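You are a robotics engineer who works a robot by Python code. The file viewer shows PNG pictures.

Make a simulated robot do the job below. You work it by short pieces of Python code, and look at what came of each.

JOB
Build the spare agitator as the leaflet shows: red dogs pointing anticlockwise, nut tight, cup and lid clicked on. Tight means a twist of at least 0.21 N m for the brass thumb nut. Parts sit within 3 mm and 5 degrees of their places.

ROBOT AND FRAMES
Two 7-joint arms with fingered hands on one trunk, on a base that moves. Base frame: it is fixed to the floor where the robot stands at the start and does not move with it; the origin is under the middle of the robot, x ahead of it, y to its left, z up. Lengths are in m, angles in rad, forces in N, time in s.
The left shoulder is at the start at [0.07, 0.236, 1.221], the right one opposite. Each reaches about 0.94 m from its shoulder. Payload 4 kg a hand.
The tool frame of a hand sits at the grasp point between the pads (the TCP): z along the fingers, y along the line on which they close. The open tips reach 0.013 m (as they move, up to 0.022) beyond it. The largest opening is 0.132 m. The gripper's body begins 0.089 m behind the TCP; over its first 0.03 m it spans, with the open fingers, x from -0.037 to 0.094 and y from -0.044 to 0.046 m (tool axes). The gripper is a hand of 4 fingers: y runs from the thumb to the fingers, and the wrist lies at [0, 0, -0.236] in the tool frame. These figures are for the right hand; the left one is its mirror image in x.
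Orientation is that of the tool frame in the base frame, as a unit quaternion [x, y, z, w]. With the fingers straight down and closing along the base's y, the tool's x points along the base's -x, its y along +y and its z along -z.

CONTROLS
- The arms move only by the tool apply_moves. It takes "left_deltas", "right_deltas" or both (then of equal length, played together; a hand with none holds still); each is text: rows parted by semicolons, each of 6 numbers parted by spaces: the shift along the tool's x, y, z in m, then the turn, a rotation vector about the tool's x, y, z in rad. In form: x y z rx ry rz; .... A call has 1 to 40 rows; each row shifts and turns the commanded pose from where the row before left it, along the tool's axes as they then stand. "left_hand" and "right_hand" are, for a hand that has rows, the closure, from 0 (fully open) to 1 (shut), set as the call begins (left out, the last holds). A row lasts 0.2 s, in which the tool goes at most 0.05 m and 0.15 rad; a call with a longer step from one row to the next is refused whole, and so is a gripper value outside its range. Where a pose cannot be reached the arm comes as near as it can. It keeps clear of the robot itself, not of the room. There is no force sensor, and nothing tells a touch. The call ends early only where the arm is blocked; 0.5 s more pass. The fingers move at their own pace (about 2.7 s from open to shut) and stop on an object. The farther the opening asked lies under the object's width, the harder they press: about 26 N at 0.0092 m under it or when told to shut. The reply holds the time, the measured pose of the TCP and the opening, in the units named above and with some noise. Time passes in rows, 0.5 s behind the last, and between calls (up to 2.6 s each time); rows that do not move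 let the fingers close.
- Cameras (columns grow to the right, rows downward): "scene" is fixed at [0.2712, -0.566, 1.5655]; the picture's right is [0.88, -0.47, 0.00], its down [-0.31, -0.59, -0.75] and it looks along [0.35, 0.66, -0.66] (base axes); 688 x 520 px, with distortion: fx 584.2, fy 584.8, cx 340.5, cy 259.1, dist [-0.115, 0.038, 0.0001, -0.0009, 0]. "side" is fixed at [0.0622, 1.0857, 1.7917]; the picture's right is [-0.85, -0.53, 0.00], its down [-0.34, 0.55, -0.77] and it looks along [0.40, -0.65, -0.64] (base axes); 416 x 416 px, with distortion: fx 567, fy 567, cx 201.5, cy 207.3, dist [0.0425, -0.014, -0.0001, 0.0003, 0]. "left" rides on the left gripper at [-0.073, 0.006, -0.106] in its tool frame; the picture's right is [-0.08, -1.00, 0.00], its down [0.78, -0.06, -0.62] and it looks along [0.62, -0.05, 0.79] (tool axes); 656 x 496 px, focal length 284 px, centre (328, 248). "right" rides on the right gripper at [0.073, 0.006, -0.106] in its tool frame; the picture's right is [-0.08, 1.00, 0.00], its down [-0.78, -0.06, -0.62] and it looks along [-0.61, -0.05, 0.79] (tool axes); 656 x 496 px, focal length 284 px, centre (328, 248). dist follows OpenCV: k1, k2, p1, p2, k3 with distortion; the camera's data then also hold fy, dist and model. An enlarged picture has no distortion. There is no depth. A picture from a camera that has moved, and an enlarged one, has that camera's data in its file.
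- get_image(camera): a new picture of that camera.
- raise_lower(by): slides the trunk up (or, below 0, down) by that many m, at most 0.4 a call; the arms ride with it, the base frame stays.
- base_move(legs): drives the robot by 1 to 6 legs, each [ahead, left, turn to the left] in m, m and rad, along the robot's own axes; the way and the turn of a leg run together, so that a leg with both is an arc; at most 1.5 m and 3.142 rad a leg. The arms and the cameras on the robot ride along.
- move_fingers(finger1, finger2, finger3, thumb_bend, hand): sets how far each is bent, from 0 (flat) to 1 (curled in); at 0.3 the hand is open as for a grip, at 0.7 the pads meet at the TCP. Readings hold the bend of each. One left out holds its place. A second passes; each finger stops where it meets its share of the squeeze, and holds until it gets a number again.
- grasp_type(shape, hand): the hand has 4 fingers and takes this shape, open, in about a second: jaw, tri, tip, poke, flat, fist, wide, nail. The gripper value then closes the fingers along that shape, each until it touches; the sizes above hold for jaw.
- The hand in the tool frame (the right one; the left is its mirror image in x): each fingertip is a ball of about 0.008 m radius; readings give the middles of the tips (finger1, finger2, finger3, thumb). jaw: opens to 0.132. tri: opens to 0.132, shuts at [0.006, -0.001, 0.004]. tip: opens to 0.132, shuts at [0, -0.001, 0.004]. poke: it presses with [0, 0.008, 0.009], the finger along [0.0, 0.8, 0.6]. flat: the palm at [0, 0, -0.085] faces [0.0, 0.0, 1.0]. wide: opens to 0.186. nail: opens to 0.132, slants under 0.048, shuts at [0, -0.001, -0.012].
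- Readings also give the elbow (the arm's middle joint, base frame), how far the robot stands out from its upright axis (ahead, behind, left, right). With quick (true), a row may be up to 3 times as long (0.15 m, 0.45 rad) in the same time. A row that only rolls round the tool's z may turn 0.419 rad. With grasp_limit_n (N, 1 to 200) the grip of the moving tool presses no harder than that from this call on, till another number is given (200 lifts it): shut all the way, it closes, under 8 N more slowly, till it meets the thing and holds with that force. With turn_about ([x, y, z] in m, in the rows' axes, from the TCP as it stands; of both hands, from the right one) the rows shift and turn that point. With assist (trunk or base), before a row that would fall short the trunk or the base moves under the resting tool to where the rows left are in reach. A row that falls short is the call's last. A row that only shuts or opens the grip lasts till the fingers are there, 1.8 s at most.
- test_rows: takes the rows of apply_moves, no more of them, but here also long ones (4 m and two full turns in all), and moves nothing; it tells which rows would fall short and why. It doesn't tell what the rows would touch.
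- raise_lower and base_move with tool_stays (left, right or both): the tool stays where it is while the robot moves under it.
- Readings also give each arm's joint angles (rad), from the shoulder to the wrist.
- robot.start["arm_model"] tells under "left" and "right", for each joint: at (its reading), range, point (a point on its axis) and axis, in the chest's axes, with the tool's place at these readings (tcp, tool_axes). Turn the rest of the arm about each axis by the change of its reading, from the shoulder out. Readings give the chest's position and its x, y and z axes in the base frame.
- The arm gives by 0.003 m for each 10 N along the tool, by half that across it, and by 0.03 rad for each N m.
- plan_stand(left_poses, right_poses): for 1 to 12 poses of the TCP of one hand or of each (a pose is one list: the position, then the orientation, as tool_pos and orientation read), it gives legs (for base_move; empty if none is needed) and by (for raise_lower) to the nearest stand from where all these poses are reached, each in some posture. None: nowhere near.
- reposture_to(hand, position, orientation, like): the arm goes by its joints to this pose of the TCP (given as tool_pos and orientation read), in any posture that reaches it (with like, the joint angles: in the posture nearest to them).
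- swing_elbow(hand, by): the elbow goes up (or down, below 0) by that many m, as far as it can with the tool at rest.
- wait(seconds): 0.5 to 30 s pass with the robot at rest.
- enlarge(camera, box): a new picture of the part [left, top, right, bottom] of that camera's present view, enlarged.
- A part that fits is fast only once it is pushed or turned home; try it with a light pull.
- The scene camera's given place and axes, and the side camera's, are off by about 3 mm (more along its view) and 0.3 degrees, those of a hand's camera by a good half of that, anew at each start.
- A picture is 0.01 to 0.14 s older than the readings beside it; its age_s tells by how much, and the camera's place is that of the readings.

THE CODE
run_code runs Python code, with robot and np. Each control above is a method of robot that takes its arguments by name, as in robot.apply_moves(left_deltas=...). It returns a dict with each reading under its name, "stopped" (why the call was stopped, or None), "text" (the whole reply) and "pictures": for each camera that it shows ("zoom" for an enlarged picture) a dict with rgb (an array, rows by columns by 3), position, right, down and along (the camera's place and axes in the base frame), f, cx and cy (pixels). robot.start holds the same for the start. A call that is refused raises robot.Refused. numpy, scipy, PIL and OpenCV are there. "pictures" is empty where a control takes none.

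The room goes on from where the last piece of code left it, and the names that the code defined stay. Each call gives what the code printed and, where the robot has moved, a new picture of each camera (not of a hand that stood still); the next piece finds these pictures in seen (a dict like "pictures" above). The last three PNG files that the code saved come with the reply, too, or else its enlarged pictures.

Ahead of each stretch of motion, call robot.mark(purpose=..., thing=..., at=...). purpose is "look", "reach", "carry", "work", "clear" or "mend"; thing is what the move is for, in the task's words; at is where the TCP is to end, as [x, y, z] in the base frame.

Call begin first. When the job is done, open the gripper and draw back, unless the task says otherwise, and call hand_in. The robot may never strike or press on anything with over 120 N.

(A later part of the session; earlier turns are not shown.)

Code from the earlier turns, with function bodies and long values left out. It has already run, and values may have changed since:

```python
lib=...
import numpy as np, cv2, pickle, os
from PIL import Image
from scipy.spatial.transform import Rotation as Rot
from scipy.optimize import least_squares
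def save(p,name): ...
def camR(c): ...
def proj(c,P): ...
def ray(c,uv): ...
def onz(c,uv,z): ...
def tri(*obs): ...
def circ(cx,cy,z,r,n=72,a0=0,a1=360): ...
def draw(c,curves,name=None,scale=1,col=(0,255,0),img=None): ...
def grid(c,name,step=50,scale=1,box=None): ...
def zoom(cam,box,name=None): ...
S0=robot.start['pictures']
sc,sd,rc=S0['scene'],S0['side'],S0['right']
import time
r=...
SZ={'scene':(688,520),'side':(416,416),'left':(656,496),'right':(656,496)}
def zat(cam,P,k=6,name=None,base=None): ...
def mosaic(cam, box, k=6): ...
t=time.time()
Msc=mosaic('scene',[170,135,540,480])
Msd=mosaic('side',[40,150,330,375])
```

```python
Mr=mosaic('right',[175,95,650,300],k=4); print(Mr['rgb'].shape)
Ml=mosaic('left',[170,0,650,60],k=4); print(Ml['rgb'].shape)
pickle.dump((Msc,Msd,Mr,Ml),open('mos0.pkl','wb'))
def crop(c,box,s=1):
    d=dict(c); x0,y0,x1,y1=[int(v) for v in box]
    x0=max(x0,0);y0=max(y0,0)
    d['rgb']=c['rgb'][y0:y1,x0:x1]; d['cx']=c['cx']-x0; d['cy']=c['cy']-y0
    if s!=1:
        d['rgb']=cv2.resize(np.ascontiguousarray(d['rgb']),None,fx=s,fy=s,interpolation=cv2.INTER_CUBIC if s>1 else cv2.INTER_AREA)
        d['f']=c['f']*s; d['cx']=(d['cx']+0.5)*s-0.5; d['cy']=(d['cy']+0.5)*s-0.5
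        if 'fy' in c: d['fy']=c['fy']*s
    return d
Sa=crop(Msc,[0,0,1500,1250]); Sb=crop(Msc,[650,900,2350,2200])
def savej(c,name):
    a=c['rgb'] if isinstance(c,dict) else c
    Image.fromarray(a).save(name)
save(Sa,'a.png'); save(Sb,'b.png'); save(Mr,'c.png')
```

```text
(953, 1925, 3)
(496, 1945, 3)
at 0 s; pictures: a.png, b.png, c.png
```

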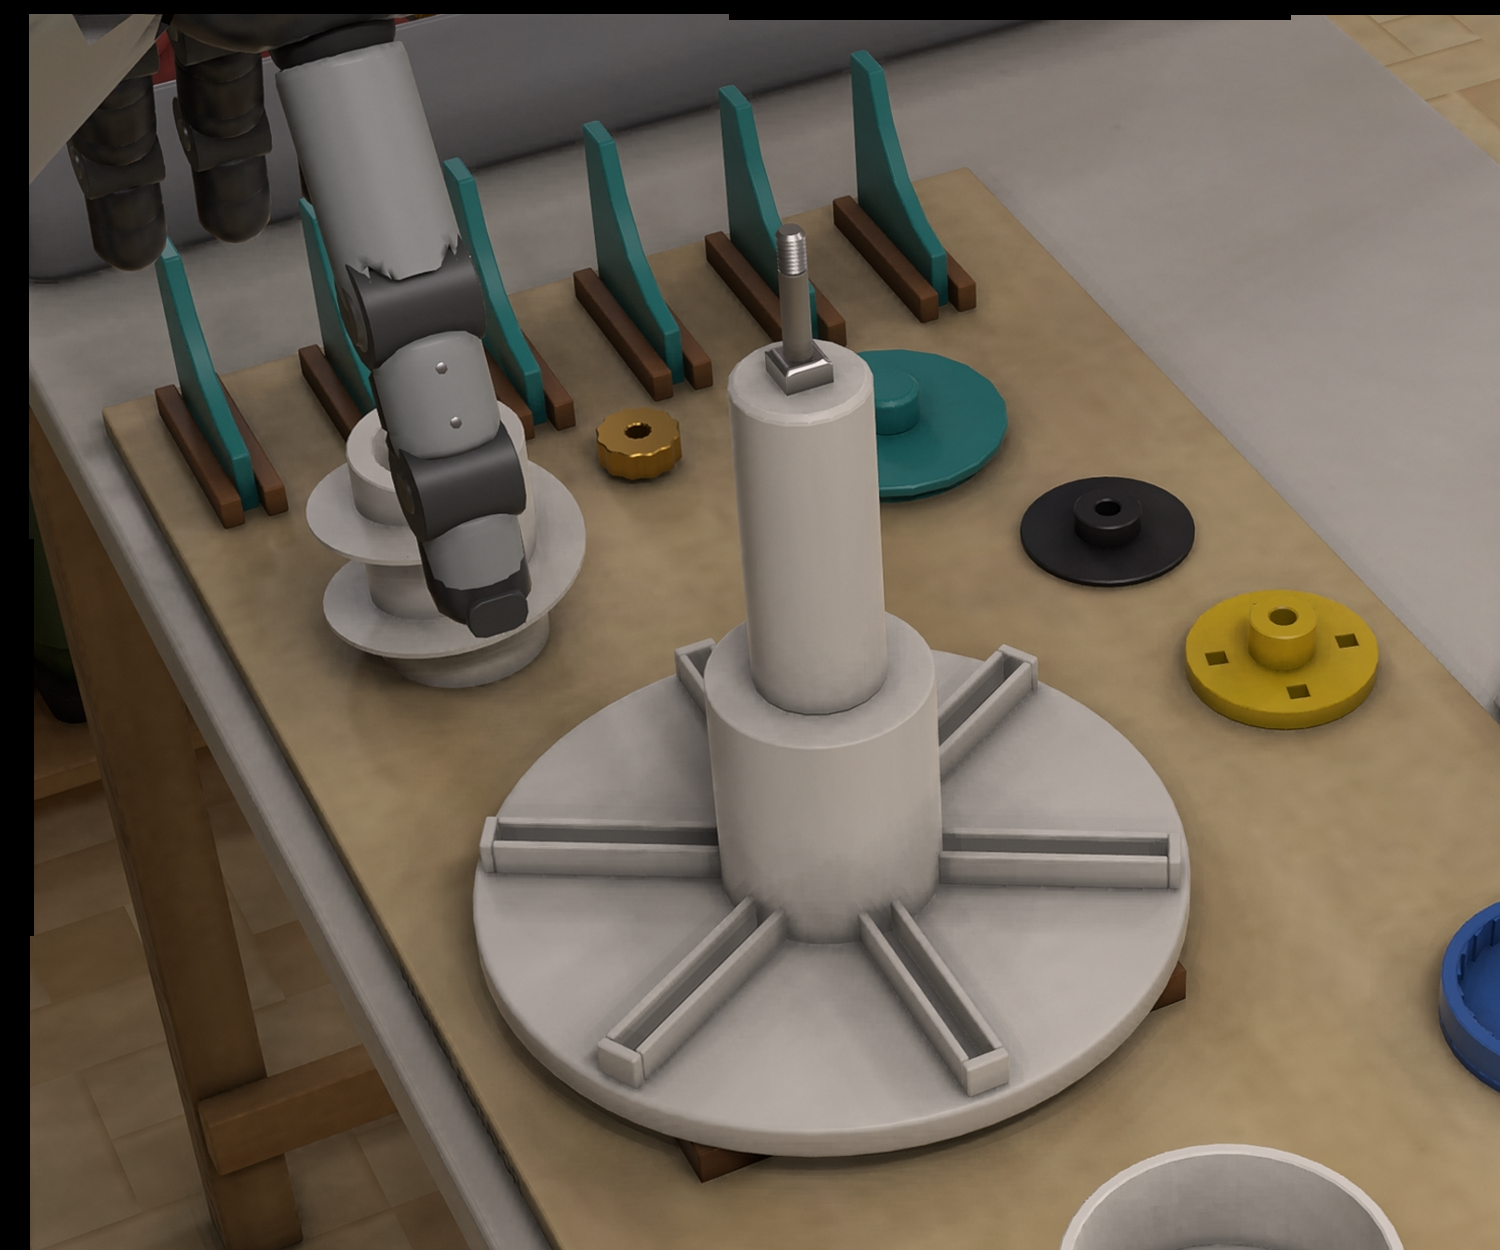

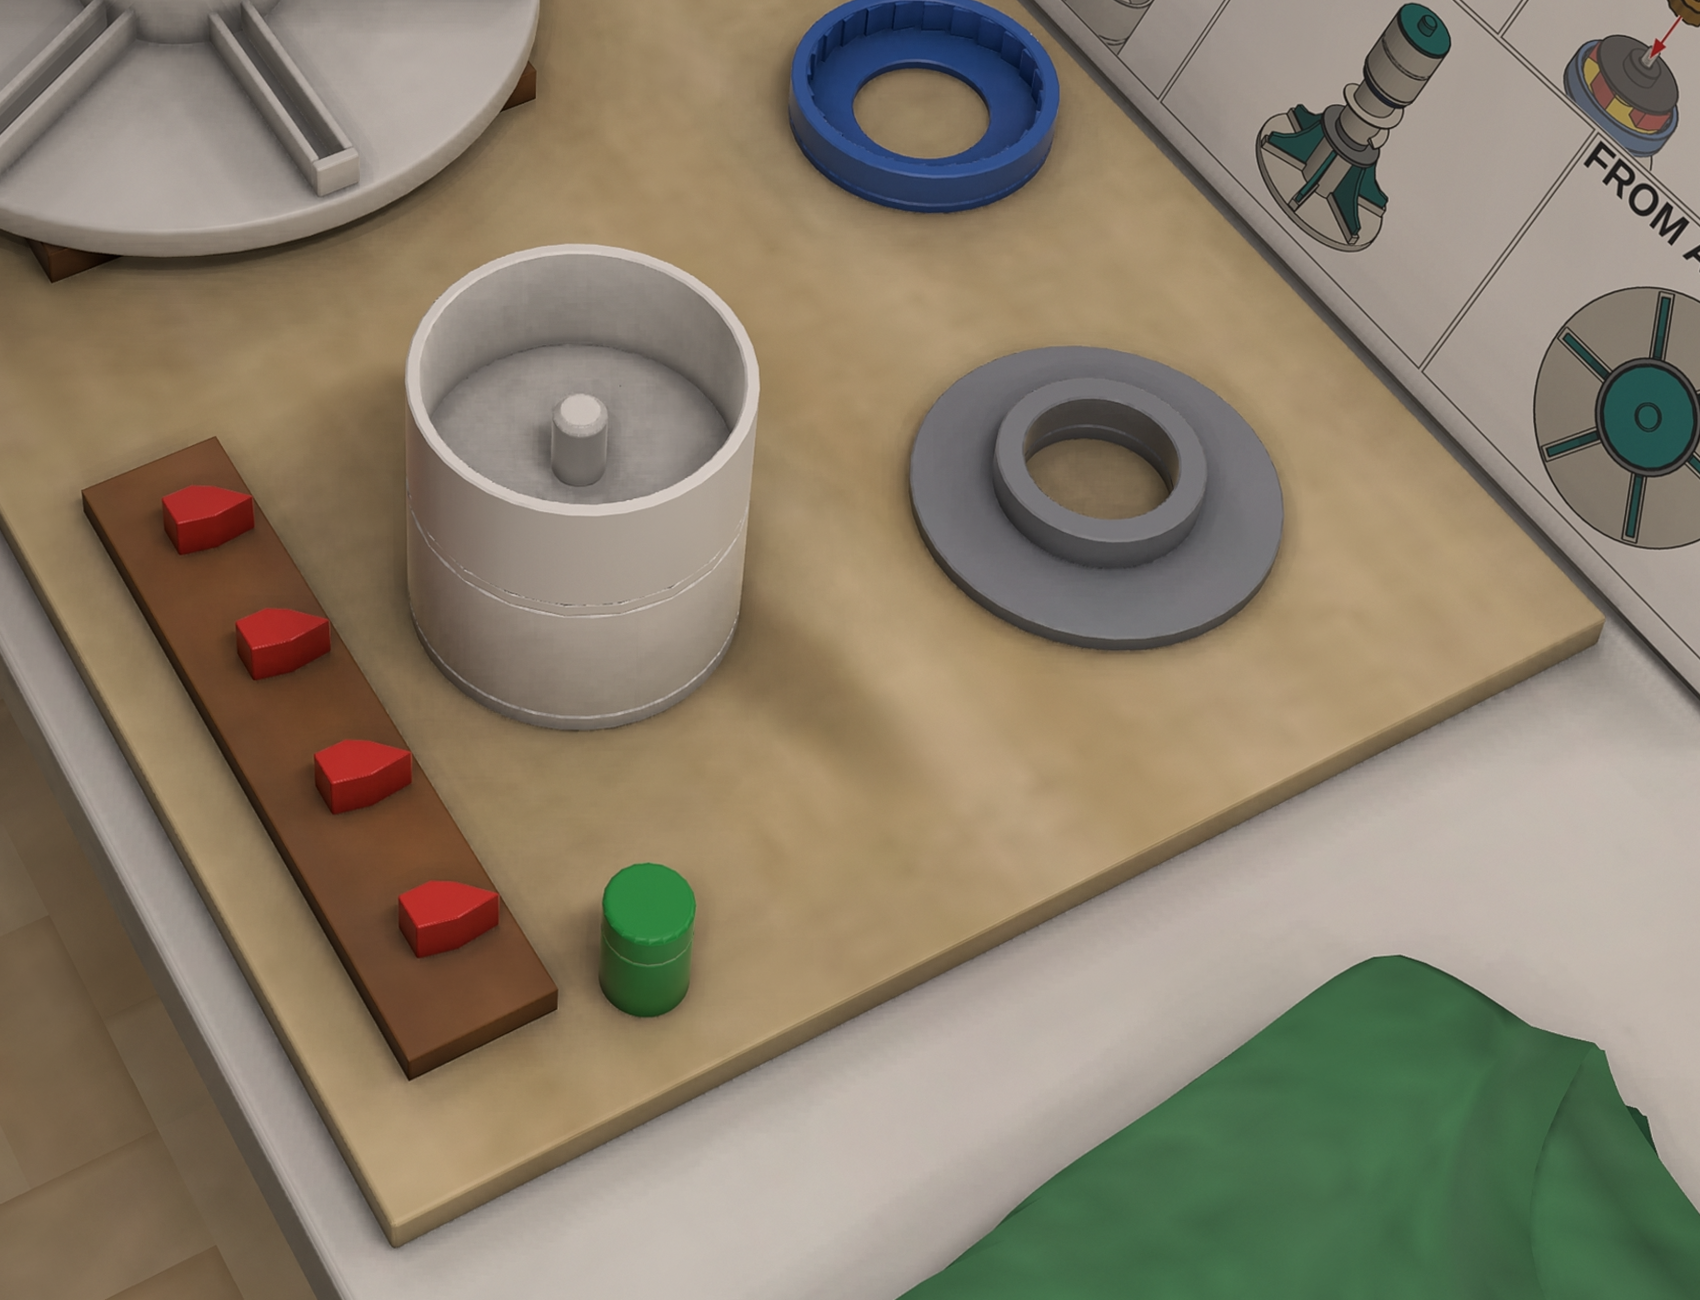

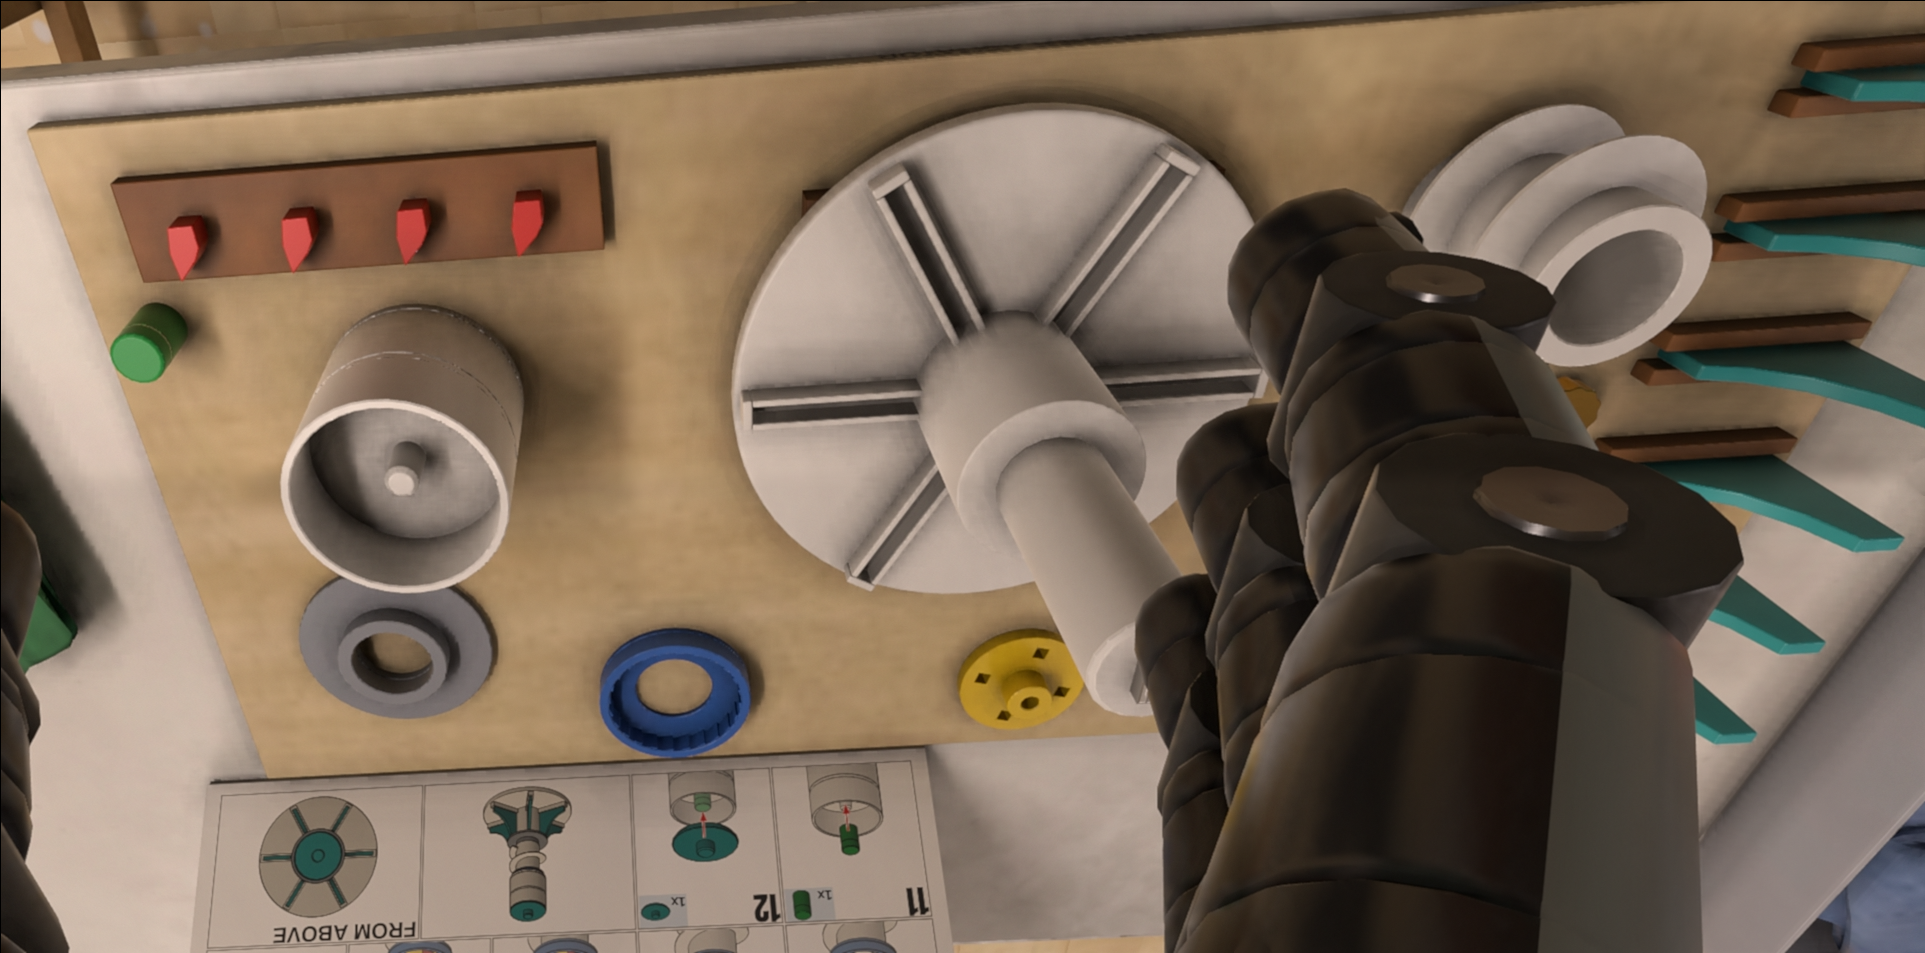

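```python
b=lambda u,v:(u+650,v+900)
obs={
'bNR':dict(sc=b(396,1228),sd=(1695,160),r=(29,129)),
'bFR':dict(sc=b(1603,622),r=(268,777)),
'bNL':dict(sc=(104,411),sd=(827,1312)),
'bFL':dict(sc=(968,168),sd=(34,884)),
'rNL':dict(sc=b(82,492),sd=(1465,385),r=(596,144)),
'rFL':dict(sc=b(216,437),sd=(1384,354),r=(605,248)),
'rNR':dict(sc=b(408,1063),sd=(1637,162),r=(111,184)),
'rFR':dict(sc=b(557,991),sd=(1561,137),r=(144,282)),
'green':dict(sc=b(649,902),sd=(1523,81),r=(138,357)),
'pin':dict(sc=b(580,409),sd=(1352,95),r=(400,482)),
'yel':dict(sc=(1283,616),sd=(656,388),r=(1029,702)),
'y1':dict(sc=(1216,657),sd=(690,438),r=(1041,653)),
'y2':dict(sc=(1298,691),sd=(698,390),r=(982,678)),
'y3':dict(sc=(1347,640),r=(1004,715)),
'y4':dict(sd=(617,436),r=(1061,691)),
'blk':dict(sc=(1107,508),sd=(560,545)),
'nut':dict(sc=(638,430),sd=(646,848)),
'bolt':dict(sc=(790,230),sd=(1090,27)),
'v6':dict(sc=(865,57),sd=(162,749)),
'v5':dict(sc=(733,92),sd=(278,808),r=(1734,737)),
'v4':dict(sc=(597,128),sd=(400,869),r=(1803,646)),
'v3':dict(sc=(457,164),sd=(524,933),r=(1878,543)),
'd1':dict(sc=b(251,495),sd=(1428,292),r=(520,255)),
'd2':dict(sc=b(329,622),sd=(1470,239),r=(406,263)),
'd3':dict(sc=b(410,755),sd=(1511,189),r=(293,271)),
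'd4':dict(sc=b(497,895),sd=(1551,140),r=(182,280)),
}
cams0=dict(sc=Msc,sd=Msd,r=Mr)
def adj(c,d):
    e=dict(c); R=camR(c)@Rot.from_rotvec(d[3:6]).as_matrix().T
    e['position']=np.asarray(c['position'])+d[:3]; e['right'],e['down'],e['along']=R
    return e
names=list(obs); P0=np.array([tri(*[(cams0[k],uv) for k,uv in obs[n].items()])[0] for n in names])
levels=[['bNR','bFR','bNL','bFL'],['rNL','rFL','rNR','rFR'],['v6','v5','v4','v3'],['d1','d2','d3','d4'],['y1','y2','y3','y4']]
def res(x):
    cs={k:adj(cams0[k],x[6*i:6*i+6]) for i,k in enumerate(cams0)}
    P=x[18:].reshape(-1,3); out=[]
    for n,p in zip(names,P):
        for k,uv in obs[n].items(): out+=list((proj(cs[k],p)[0]-uv)/1.5)
    for i,(sp,sr) in enumerate([(0.003,0.005),(0.003,0.005),(0.002,0.004)]):
        out+=list(x[6*i:6*i+3]/sp)+list(x[6*i+3:6*i+6]/sr)
    for L in levels:
        zz=np.array([P[names.index(n),2] for n in L]); out+=list((zz-zz.mean())/0.0003)
    return np.array(out)
s=least_squares(res,np.r_[np.zeros(18),P0.ravel()],loss='soft_l1',x_scale=0.001)
x=s.x; print(x[:18].reshape(3,6))
CAL={k:x[6*i:6*i+6] for i,k in enumerate(cams0)}
cs={k:adj(cams0[k],CAL[k]) for k in cams0}
for n,p in zip(names,x[18:].reshape(-1,3)):
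    print(n,p,{k:np.round(proj(cs[k],p)[0]-uv,1).tolist() for k,uv in obs[n].items()})
```

```text
[[-0.0002  0.0053  0.0015  0.002  -0.0019 -0.0015]
 [ 0.0011  0.001   0.0008  0.0028  0.0022 -0.0002]
 [-0.0004 -0.0025 -0.0011  0.0196 -0.0027  0.027 ]]
bNR [ 0.4517 -0.2109  0.8063] {'sc': [0.8, 0.1], 'sd': [0.1, 0.2], 'r': [0.7, -1.2]}
bFR [ 0.8113 -0.2106  0.8062] {'sc': [0.2, -1.6], 'r': [-12.1, -4.0]}
bNL [0.4526 0.5446 0.8062] {'sc': [-0.6, -0.0], 'sd': [-0.3, -0.5]}
bFL [0.8117 0.5455 0.8063] {'sc': [-0.0, 0.4], 'sd': [-0.2, 0.0]}
rNL [0.4706 0.0085 0.8164] {'sc': [-1.4, 0.1], 'sd': [0.4, -0.5], 'r': [-0.1, 9.7]}
rFL [0.5103 0.009  0.8165] {'sc': [-2.6, -0.1], 'sd': [-0.5, 0.3], 'r': [-2.3, 5.8]}
rNR [ 0.4705 -0.1812  0.8166] {'sc': [1.1, 0.3], 'sd': [-0.0, 0.4], 'r': [1.1, -2.7]}
rFR [ 0.5103 -0.181   0.8165] {'sc': [0.2, -0.1], 'sd': [-1.4, -0.5], 'r': [-0.2, -2.5]}
green [ 0.5333 -0.183   0.8401] {'sc': [0.0, 0.2], 'sd': [-0.4, -1.2], 'r': [0.5, -0.8]}
pin [ 0.5743 -0.0762  0.8823] {'sc': [-0.5, 1.1], 'sd': [-0.4, -1.7], 'r': [1.2, 0.6]}
yel [0.7612 0.2106 0.8308] {'sc': [-1.1, -0.2], 'sd': [-0.4, 0.5], 'r': [-22.8, 1.3]}
y1 [0.7395 0.217  0.8168] {'sc': [-1.2, -0.3], 'sd': [-0.2, 0.6], 'r': [-23.7, 1.9]}
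y2 [0.7549 0.1891 0.8168] {'sc': [-1.1, -0.6], 'sd': [-0.2, 0.2], 'r': [-21.5, 1.1]}
y3 [0.7833 0.2045 0.8167] {'sc': [-1.1, -1.0], 'r': [-22.6, 1.0]}
y4 [0.766  0.2343 0.817 ] {'sd': [-0.7, 3.5], 'r': [-20.0, -0.5]}
blk [0.7446 0.3025 0.8201] {'sc': [0.1, -0.1], 'sd': [0.1, 0.1]}
nut [0.6159 0.42   0.8221] {'sc': [0.1, -0.1], 'sd': [0.1, 0.1]}
bolt [0.5749 0.1679 1.0624] {'sc': [0.7, -0.7], 'sd': [1.2, 1.1]}
v6 [0.7559 0.518  0.8866] {'sc': [0.6, 0.0], 'sd': [0.3, 0.7]}
v5 [0.7018 0.5176 0.8865] {'sc': [2.8, -0.1], 'sd': [0.1, -0.3], 'r': [0.9, -79.1]}
v4 [0.6471 0.517  0.8865] {'sc': [3.8, 0.4], 'sd': [-0.2, -0.8], 'r': [1.8, -85.1]}
v3 [0.593  0.5169 0.8865] {'sc': [5.9, 1.0], 'sd': [-0.5, -1.9], 'r': [7.1, -92.1]}
d1 [ 0.5059 -0.0241  0.8303] {'sc': [-0.8, 0.9], 'sd': [-0.4, 1.3], 'r': [-0.2, 5.5]}
d2 [ 0.506  -0.0698  0.8302] {'sc': [-0.4, -0.1], 'sd': [1.2, 0.5], 'r': [-0.1, 3.9]}
d3 [ 0.5057 -0.1148  0.8302] {'sc': [-0.2, 0.1], 'sd': [2.3, -0.5], 'r': [0.8, 1.4]}
d4 [ 0.506  -0.1593  0.8302] {'sc': [0.8, 0.0], 'sd': [1.4, -0.6], 'r': [1.7, -0.8]}
at 0 s; pictures: none, as the robot has not moved
```

```python
obs['v6']['r']=(1734,737);obs['v5']['r']=(1803,646);obs['v4']['r']=(1878,543);del obs['v3']['r']
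P0=np.array([tri(*[(cams0[k],uv) for k,uv in obs[n].items()])[0] for n in names])
s=least_squares(res,np.r_[np.zeros(18),P0.ravel()],loss='soft_l1',x_scale=0.001)
x=s.x; print(x[:18].reshape(3,6))
CAL={k:x[6*i:6*i+6] for i,k in enumerate(cams0)}
cs={k:adj(cams0[k],CAL[k]) for k in cams0}
for n,p in zip(names,x[18:].reshape(-1,3)):
    print(n,p,{k:np.round(proj(cs[k],p)[0]-uv,1).tolist() for k,uv in obs[n].items()})
```

```text
[[-0.0029 -0.0013  0.0046  0.0051  0.0006 -0.0015]
 [-0.0017 -0.0019 -0.0006 -0.0016  0.0005 -0.0031]
 [ 0.0026  0.0016 -0.0009  0.0036  0.0029  0.001 ]]
bNR [ 0.4461 -0.2164  0.8129] {'sc': [-0.4, -0.1], 'sd': [-0.2, 1.1], 'r': [-1.1, 1.1]}
bFR [ 0.8035 -0.2171  0.813 ] {'sc': [0.1, -0.2], 'r': [-0.1, -0.5]}
bNL [0.4479 0.5391 0.8129] {'sc': [-0.4, 0.0], 'sd': [-0.3, -0.3]}
bFL [0.8057 0.5386 0.813 ] {'sc': [-0.2, 0.7], 'sd': [-0.4, -0.1]}
rNL [0.4655 0.0025 0.8229] {'sc': [-0.7, -0.1], 'sd': [0.3, -1.1], 'r': [0.1, 0.8]}
rFL [0.5054 0.0026 0.823 ] {'sc': [-0.5, -0.0], 'sd': [-0.9, -0.8], 'r': [-0.3, -0.2]}
rNR [ 0.4651 -0.1868  0.8231] {'sc': [0.7, -0.1], 'sd': [-0.7, 1.2], 'r': [-0.4, -1.5]}
rFR [ 0.5047 -0.1869  0.8231] {'sc': [0.1, 0.2], 'sd': [-1.6, 0.1], 'r': [-0.2, -1.0]}
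green [ 0.5275 -0.1889  0.8466] {'sc': [-0.6, 0.6], 'sd': [-0.3, -0.7], 'r': [0.5, 0.8]}
pin [ 0.5688 -0.0826  0.8887] {'sc': [-0.2, 0.8], 'sd': [-0.1, -2.3], 'r': [1.7, -0.0]}
yel [0.7555 0.2037 0.8372] {'sc': [0.2, -0.1], 'sd': [0.2, 0.1], 'r': [0.1, -0.0]}
y1 [0.734  0.2103 0.8232] {'sc': [0.2, -0.5], 'sd': [-0.1, 0.3], 'r': [-0.6, -0.7]}
y2 [0.7492 0.1822 0.8232] {'sc': [0.3, -0.5], 'sd': [0.3, 0.1], 'r': [-0.1, -0.4]}
y3 [0.7772 0.1973 0.8232] {'sc': [-0.0, -0.3], 'r': [-0.3, -0.1]}
y4 [0.7617 0.2253 0.8232] {'sd': [-0.2, -0.3], 'r': [0.0, -0.4]}
blk [0.7389 0.296  0.8265] {'sc': [0.2, -0.2], 'sd': [0.3, 0.3]}
nut [0.6107 0.414  0.8285] {'sc': [-0.0, 0.0], 'sd': [-0.0, -0.0]}
bolt [0.5703 0.1619 1.0674] {'sc': [0.1, -0.1], 'sd': [0.2, 0.1]}
v6 [0.7504 0.5113 0.8929] {'sc': [0.3, 0.4], 'sd': [0.1, -0.7], 'r': [1.0, -0.0]}
v5 [0.6956 0.5118 0.893 ] {'sc': [-0.3, -0.3], 'sd': [0.2, 0.4], 'r': [-0.4, 0.6]}
v4 [0.6409 0.5116 0.893 ] {'sc': [0.0, 0.0], 'sd': [0.1, 0.3], 'r': [-0.1, 0.2]}
v3 [0.5866 0.5122 0.893 ] {'sc': [0.5, 0.1], 'sd': [0.3, 0.6]}
d1 [ 0.5008 -0.0302  0.8368] {'sc': [-0.0, 0.7], 'sd': [-0.5, 0.7], 'r': [0.2, 0.2]}
d2 [ 0.5008 -0.0757  0.8366] {'sc': [-0.0, -0.5], 'sd': [0.9, 0.4], 'r': [-0.4, 0.6]}
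d3 [ 0.5004 -0.1206  0.8366] {'sc': [0.2, -0.4], 'sd': [1.7, -0.2], 'r': [0.1, 0.3]}
d4 [ 0.5004 -0.1651  0.8367] {'sc': [0.5, -0.0], 'sd': [1.1, -0.0], 'r': [0.8, -0.3]}
at 0 s; pictures: none, as the robot has not moved
```

```python
C1,C2,C3=cs['sc'],cs['sd'],cs['r']
def fitcirc(pts,z0=0.85,fixz=None,fixc=None):
    # pts: list of (cam,[uv..]); fit horizontal circle
    def un(x):
        cx,cy,z,r=x
        if fixz is not None: z=fixz
        if fixc is not None: cx,cy=fixc
        return cx,cy,z,r
    def f(x):
        cx,cy,z,r=un(x); o=[]
        for c,uv in pts:
            P=np.atleast_2d(onz(c,uv,z)); o+=list(np.hypot(P[:,0]-cx,P[:,1]-cy)-r)
        return np.array(o)
    P=np.vstack([np.atleast_2d(onz(c,uv,fixz or z0)) for c,uv in pts]); m=P.mean(0)
    s=least_squares(f,[m[0],m[1],z0,np.hypot(*(P-m)[:,:2].T).mean()],x_scale=0.001)
    return np.array(un(s.x)),float(np.sqrt(np.mean(s.fun**2)))
print('disc',fitcirc([(C1,[(476,880),(1189,880),(830,1133),(600,1063),(1100,1040),(600,700),(1050,680)]),(C3,[(737,390),(1040,108),(950,594),(800,535),(1230,190)]),(C2,[(816,495),(1339,495),(900,350)])],0.85))
print('hub top',fitcirc([(C1,[(706,680),(936,675),(820,747),(745,619),(895,614)]),(C3,[(958,490),(1145,450),(1065,403)])],0.93))
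print('post top',fitcirc([(C1,[(728,385),(874,382),(800,426),(820,340)])],1.0,fixc=(0.5703,0.1619)))
print('endcap 270',tri((C1,(985,1059)),(C3,(747,410))))
print('endcap 210',tri((C1,(620,1052)),(C3,(888,181))))
print('endcap 150',tri((C1,(490,830)),(C3,(1178,162)),(C2,(1210,615))))
print('endcap 30',tri((C1,(1020,654)),(C2,(826,460))))
print('endcap 330',tri((C1,(1174,847)),(C3,(860,582)),(C2,(957,319))))
print('endcap 90',tri((C1,(695,646)),(C2,(942,613))))
def onx(c,uv,x):
    d=ray(c,uv); o=np.asarray(c['position']); return (o+d*((x-o[0])/d[:,0])[:,None]).squeeze()
v=crop(C2,[120,710,460,1010],3); save(v,'a.png')
v2=crop(C1,[800,30,1000,340],3); save(v2,'b.png')
v3=crop(C1,[720,200,900,440],4); save(v3,'c.png')
```

```text
disc (array([0.571 , 0.1619, 0.84  , 0.1091]), 0.0018949487189945647)
hub top (array([0.5712, 0.1618, 0.9165, 0.0335]), 0.0003861682949831142)
post top (array([0.5703, 0.1619, 0.9984, 0.0321]), 0.015122932906671624)
endcap 270 (array([0.5695, 0.0572, 0.8496]), array([0.0009, 0.0009]))
endcap 210 (array([0.4794, 0.1088, 0.8496]), array([0.0004, 0.0004]))
endcap 150 (array([0.4802, 0.2134, 0.8503]), array([0.0006, 0.0005, 0.0002]))
endcap 30 (array([0.6616, 0.2142, 0.8486]), array([0.0011, 0.0011]))
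endcap 330 (array([0.6611, 0.1092, 0.8502]), array([0.0003, 0.0003, 0.0003]))
endcap 90 (array([0.5712, 0.2672, 0.8494]), array([0.0001, 0.0001]))
at 0 s; pictures: a.png, b.png, c.png
```

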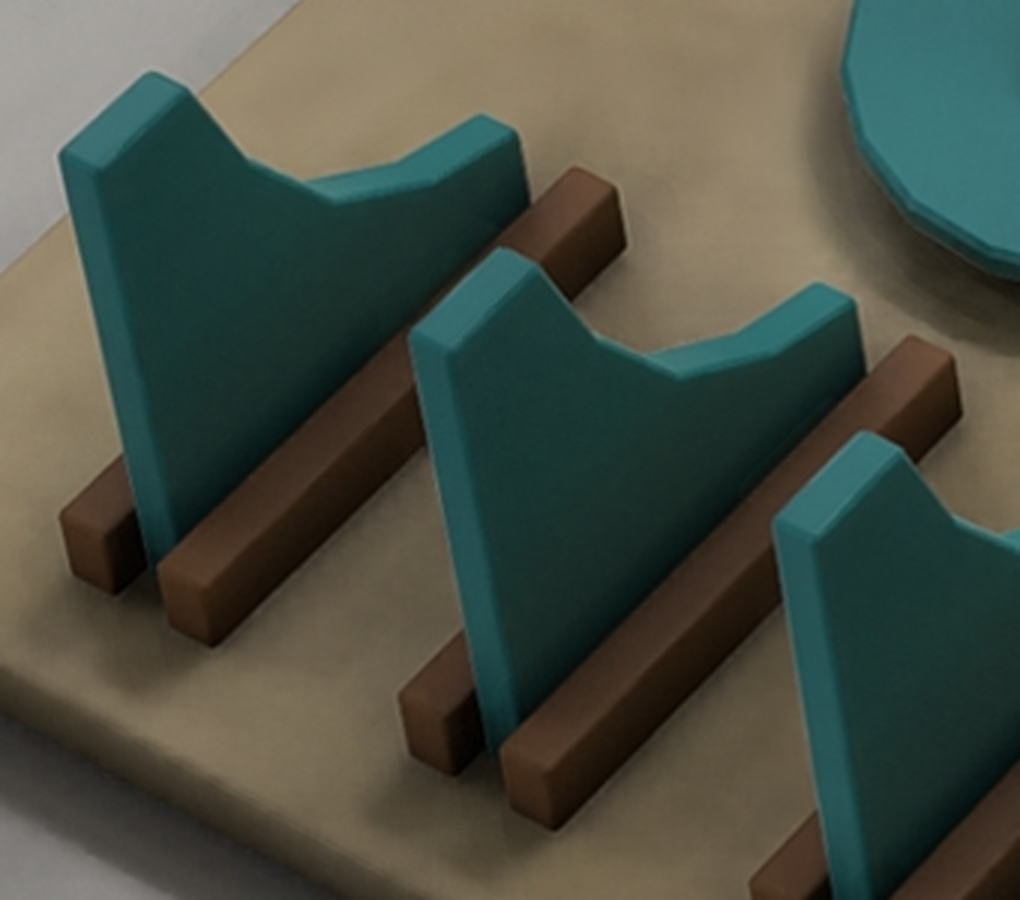

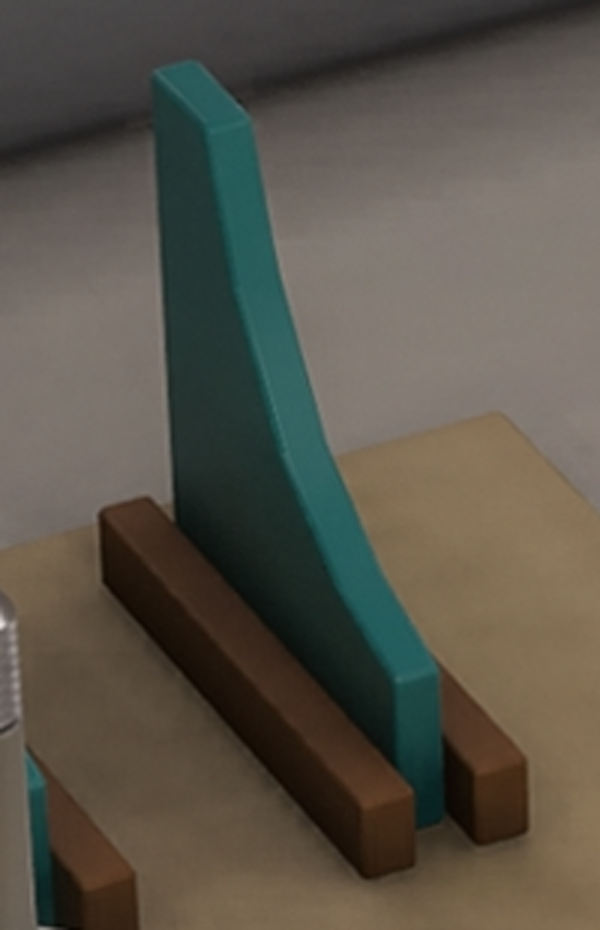

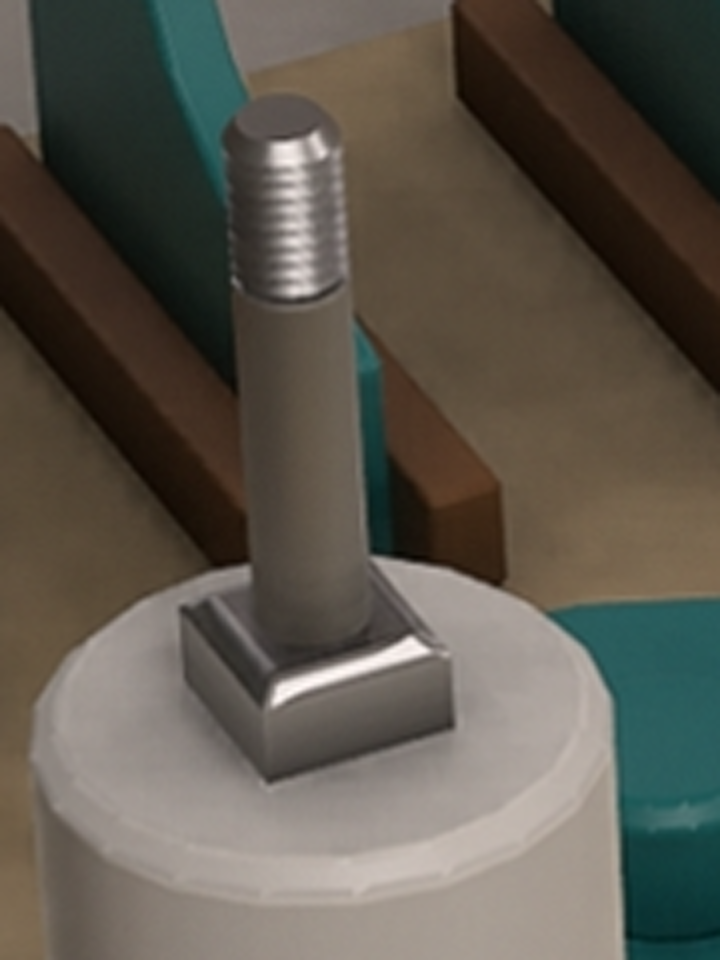

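```python
# vane 6 corners
prs={'top back -x':((95,175),(157,75)),'top back +x':((60,155),(198,60)),'top front -x':((187,88),(207,130)),'top front +x':((152,70),(250,120)),
'k1 -x':((246,160),(238,290)),'k2 -x':((335,203),(285,450)),'k3 -x':((436,181),(340,592)),'tip -x':((517,130),(395,680)),'tip +x':((482,113),(438,672)),
'rail- end top':((615,183),(362,808)),'rail- end top2':((577,165),(412,793)),'rail- back':((205,585),(100,513))}
for k,(a,bb) in prs.items(): print(k,tri((v,a),(v2,bb)))
print('tip bottom',onz(v2,(440,822),0.813))
print('rail+ ',onz(v2,[(475,775),(526,757)],0.825))
for z in (1.02,1.022,1.024,1.026):
    print(z,onz(v3,[(184,678),(270,780),(456,727)],z).round(4).tolist())
for z in (1.018,1.02,1.022,1.024):
    print(z,fitcirc([(v3,[(32,750),(616,725),(320,903),(120,858),(520,845),(420,562),(150,598)])],fixz=z))
for z in (1.064,1.066,1.068): print(z,onz(v3,(281,117),z))
g=crop(C1,[840,800,1200,1110],3); save(g,'a.png')
g2=crop(C3,[720,150,1220,470],2.5); save(g2,'b.png')
```

```text
top back -x (array([0.7486, 0.5193, 0.8907]), array([0.0002, 0.0002]))
top back +x (array([0.7542, 0.5193, 0.8912]), array([0., 0.]))
top front -x (array([0.7481, 0.5031, 0.8913]), array([0.0004, 0.0004]))
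top front +x (array([0.7539, 0.503 , 0.8911]), array([0.0003, 0.0003]))
k1 -x (array([0.7484, 0.4961, 0.8719]), array([0.0006, 0.0006]))
k2 -x (array([0.7481, 0.4843, 0.8543]), array([0.0001, 0.0001]))
k3 -x (array([0.7477, 0.4677, 0.8429]), array([0.0003, 0.0003]))
tip -x (array([0.7479, 0.4525, 0.8384]), array([0.0003, 0.0003]))
tip +x (array([0.7539, 0.4523, 0.8379]), array([0.0004, 0.0004]))
rail- end top (array([0.7395, 0.4452, 0.8263]), array([0.0006, 0.0006]))
rail- end top2 (array([0.7462, 0.4451, 0.8262]), array([0.0003, 0.0003]))
rail- back (array([0.7395, 0.5237, 0.8261]), array([0.0004, 0.0004]))
tip bottom [0.7546 0.4552 0.813 ]
rail+  [[0.7555 0.4464 0.825 ]
 [0.7631 0.447  0.825 ]]
1.02 [[0.5639, 0.1704, 1.02], [0.5641, 0.1567, 1.02], [0.5779, 0.1564, 1.02]]
1.022 [[0.5629, 0.1677, 1.022], [0.5631, 0.154, 1.022], [0.5767, 0.1537, 1.022]]
1.024 [[0.5618, 0.165, 1.024], [0.562, 0.1514, 1.024], [0.5756, 0.1511, 1.024]]
1.026 [[0.5607, 0.1623, 1.026], [0.5609, 0.1488, 1.026], [0.5745, 0.1485, 1.026]]
1.018 (array([0.5711, 0.1634, 1.018 , 0.0201]), 0.00026803229651770137)
1.02 (array([0.57  , 0.1607, 1.02  , 0.02  ]), 0.00026706132090193265)
1.022 (array([0.5689, 0.1581, 1.022 , 0.0199]), 0.0002660903452057284)
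1.024 (array([0.5678, 0.1554, 1.024 , 0.0199]), 0.00026511936913846927)
1.064 [0.5725 0.1674 1.064 ]
1.066 [0.5713 0.1645 1.066 ]
1.068 [0.5701 0.1616 1.068 ]
at 0 s; pictures: a.png, b.png
```

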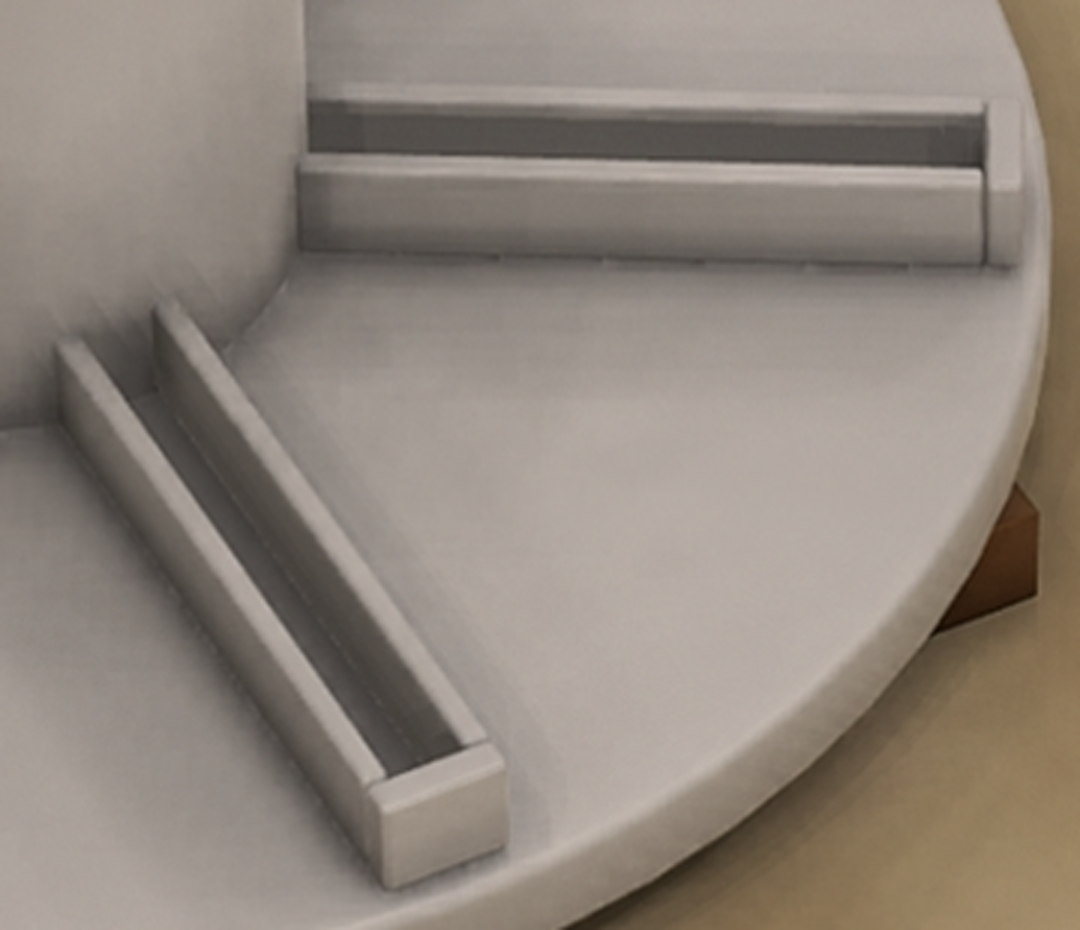

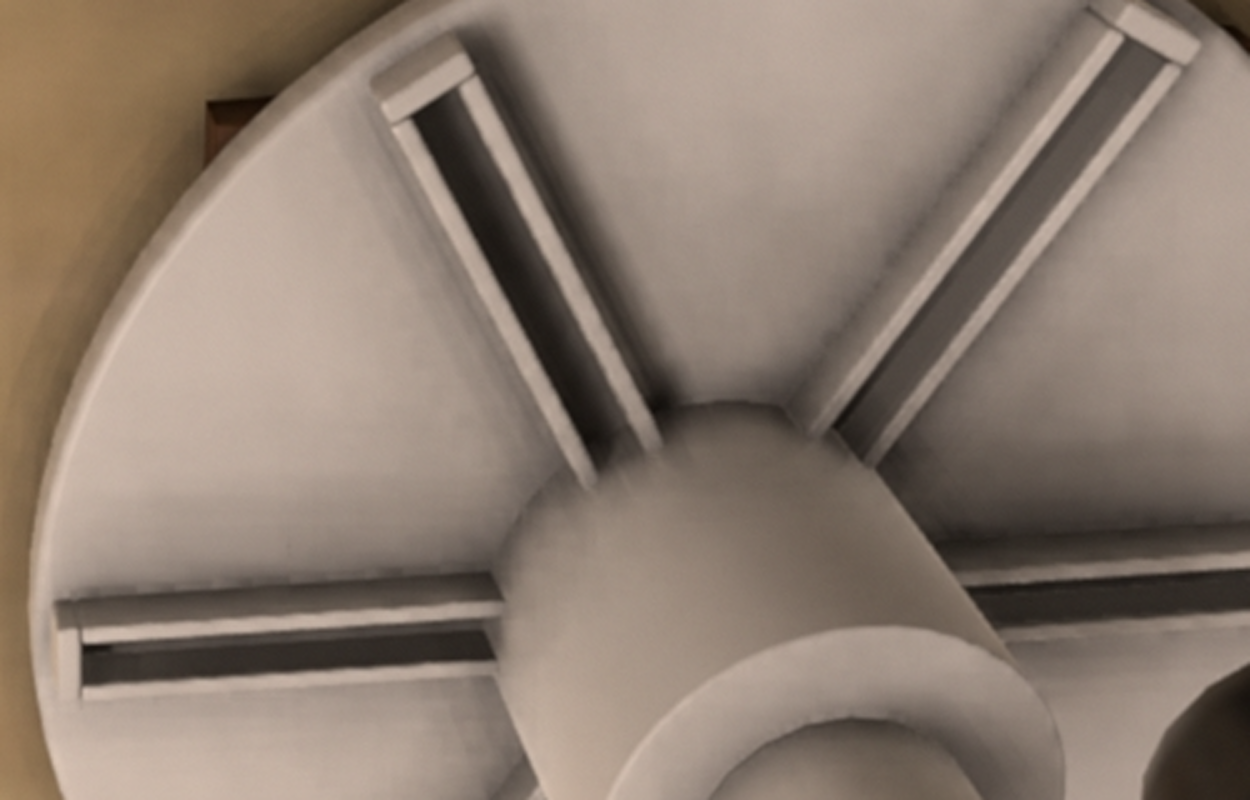

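```python
CB=np.array([0.5706,0.1619])
def rel(P): return (np.atleast_2d(P)-np.r_[CB,0]).round(4)
print('270 groove sc',rel(onz(g,[(78,335),(386,778),(468,745),(155,305),(55,345),(178,298),(375,795),(505,760)],0.8497)))
print('270 groove r',rel(onz(g2,[(82,643),(82,687),(500,615),(495,662),(58,630),(60,698)],0.8497)))
print('bottom',tri((g,(387,890)),(g2,(55,602))))
a=crop(C2,[560,340,760,500],4); bq=crop(C1,[1160,570,1400,750],4)
save(a,'a.png'); save(bq,'b.png')
print('grey outer',fitcirc([(C1,[b(911,480),b(1283,505),b(1075,346),b(1115,643),b(960,585),b(1240,595)]),(C3,[(300,640),(497,655),(405,717)])],0.82))
print('grey hub outer top',fitcirc([(C1,[b(995,458),b(1207,465),b(1095,378),b(1105,541)]),(C3,[(338,660),(447,663),(395,703),(390,622)])],0.83))
print('grey hub inner top',fitcirc([(C1,[b(1024,458),b(1180,463),b(1097,397),b(1108,519)]),(C3,[(353,662),(433,663),(395,693),(392,633)])],0.83))
print('blue outer top',fitcirc([(C1,[b(791,85),b(1059,92),b(930,185),b(925,-8)]),(C3,[(600,700),(750,700),(675,758),(672,645)]),(C2,[(814,190),(984,190),(900,135),(900,243)])],0.83))
print('blue hole',fitcirc([(C1,[b(852,108),b(990,110),b(920,60),b(922,159)]),(C3,[(636,688),(712,687),(675,716),(675,659)]),(C2,[(857,205),(941,205),(898,180),(898,232)])],0.815))
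print('cup top outer',fitcirc([(C1,[b(406,380),b(759,385),b(580,244),b(585,515)]),(C3,[(281,490),(510,495),(400,592),(395,400)]),(C2,[(1450,70),(1370,16)])],0.9))
print('auger top outer',fitcirc([(C2,[(863,710),(1021,712),(942,655),(942,767)]),(C3,[(1712,245),(1580,365),(1650,203)]),(C1,[(347,455)])],0.9))
print('auger top inner',fitcirc([(C2,[(886,710),(999,710),(942,669),(942,752)]),(C3,[(1681,260),(1592,339),(1640,230)])],0.9))
print('lid outer',fitcirc([(C2,[(401,730),(624,715),(520,643),(505,803)]),(C1,[(1007,415),(895,350),(895,490)])],0.82))
print('lid knob',fitcirc([(C2,[(482,700),(539,697),(511,677),(510,720)]),(C1,[(917,385),(885,406)])],0.83))
print('black outer',fitcirc([(C2,[(487,565),(636,558),(565,511),(558,613)]),(C1,[(1020,530),(1194,528),(1105,477),(1110,582)])],0.815))
print('black hub',fitcirc([(C2,[(531,547),(589,544),(560,525),(560,566)]),(C1,[(1074,509),(1141,508),(1107,489),(1107,530)])],0.826))
print('yellow outer',fitcirc([(C2,[(584,417),(733,411),(660,364),(658,463)]),(C1,[(1186,650),(1379,650),(1280,590),(1285,712)])],0.823))
print('yellow hub',fitcirc([(C2,[(630,390),(683,388),(656,371),(656,407)]),(C1,[(1250,617),(1317,617),(1283,595),(1283,640)])],0.837))
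print('nut',fitcirc([(C2,[(606,850),(686,848),(646,818),(646,879)]),(C1,[(595,432),(681,430),(638,407),(638,456)])],0.828))
print('green',fitcirc([(C1,[b(603,903),b(696,903),b(649,863),b(649,944)]),(C2,[(1500,82),(1547,82)])],fixz=0.846))
```

```text
270 groove sc [[-0.0041 -0.0335  0.8497]
 [-0.0044 -0.1021  0.8497]
 [ 0.0044 -0.1019  0.8497]
 [ 0.0045 -0.0332  0.8497]
 [-0.0067 -0.0337  0.8497]
 [ 0.007  -0.0334  0.8497]
 [-0.0064 -0.1036  0.8497]
 [ 0.0066 -0.1054  0.8497]]
270 groove r [[-0.0035 -0.1026  0.8497]
 [ 0.0048 -0.1026  0.8497]
 [-0.0033 -0.0338  0.8497]
 [ 0.0053 -0.0339  0.8497]
 [-0.0062 -0.1066  0.8497]
 [ 0.0066 -0.1063  0.8497]]
bottom (array([0.5642, 0.0557, 0.8394]), array([0.0003, 0.0003]))
grey outer (array([ 0.7086, -0.1212,  0.8183,  0.0503]), 0.0008044615784246479)
grey hub outer top (array([ 0.7082, -0.1222,  0.8324,  0.0277]), 0.00035656071869666567)
grey hub inner top (array([ 0.7086, -0.122 ,  0.8321,  0.0205]), 0.00029035186013217544)
blue outer top (array([0.7487, 0.0198, 0.8293, 0.0403]), 0.0009342840966968368)
blue hole (array([0.7482, 0.0201, 0.8189, 0.0204]), 0.0004423165624918657)
cup top outer (array([ 0.5693, -0.0826,  0.902 ,  0.0437]), 0.00024335975394052222)
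auger top outer (array([0.5188, 0.3513, 0.8971, 0.0286]), 0.0003582118435492303)
auger top inner (array([0.5187, 0.3507, 0.8966, 0.0203]), 0.0005035094341510106)
lid outer (array([0.6963, 0.3842, 0.8236, 0.0433]), 0.00022370724615804636)
lid knob (array([0.7021, 0.3797, 0.8302, 0.0112]), 0.0017477852618108703)
black outer (array([0.7389, 0.296 , 0.8174, 0.0306]), 0.0001750111887725409)
black hub (array([0.7391, 0.2957, 0.826 , 0.012 ]), 0.00028320407750510494)
yellow outer (array([0.7555, 0.2033, 0.8229, 0.0324]), 0.00022767063151097914)
yellow hub (array([0.7555, 0.2035, 0.8367, 0.0116]), 0.00034782564215036826)
nut (array([0.6107, 0.4138, 0.8281, 0.0152]), 0.00020058361331687689)
green (array([ 0.5275, -0.189 ,  0.846 ,  0.011 ]), 0.0003713195949514854)
at 0 s; pictures: a.png, b.png
```

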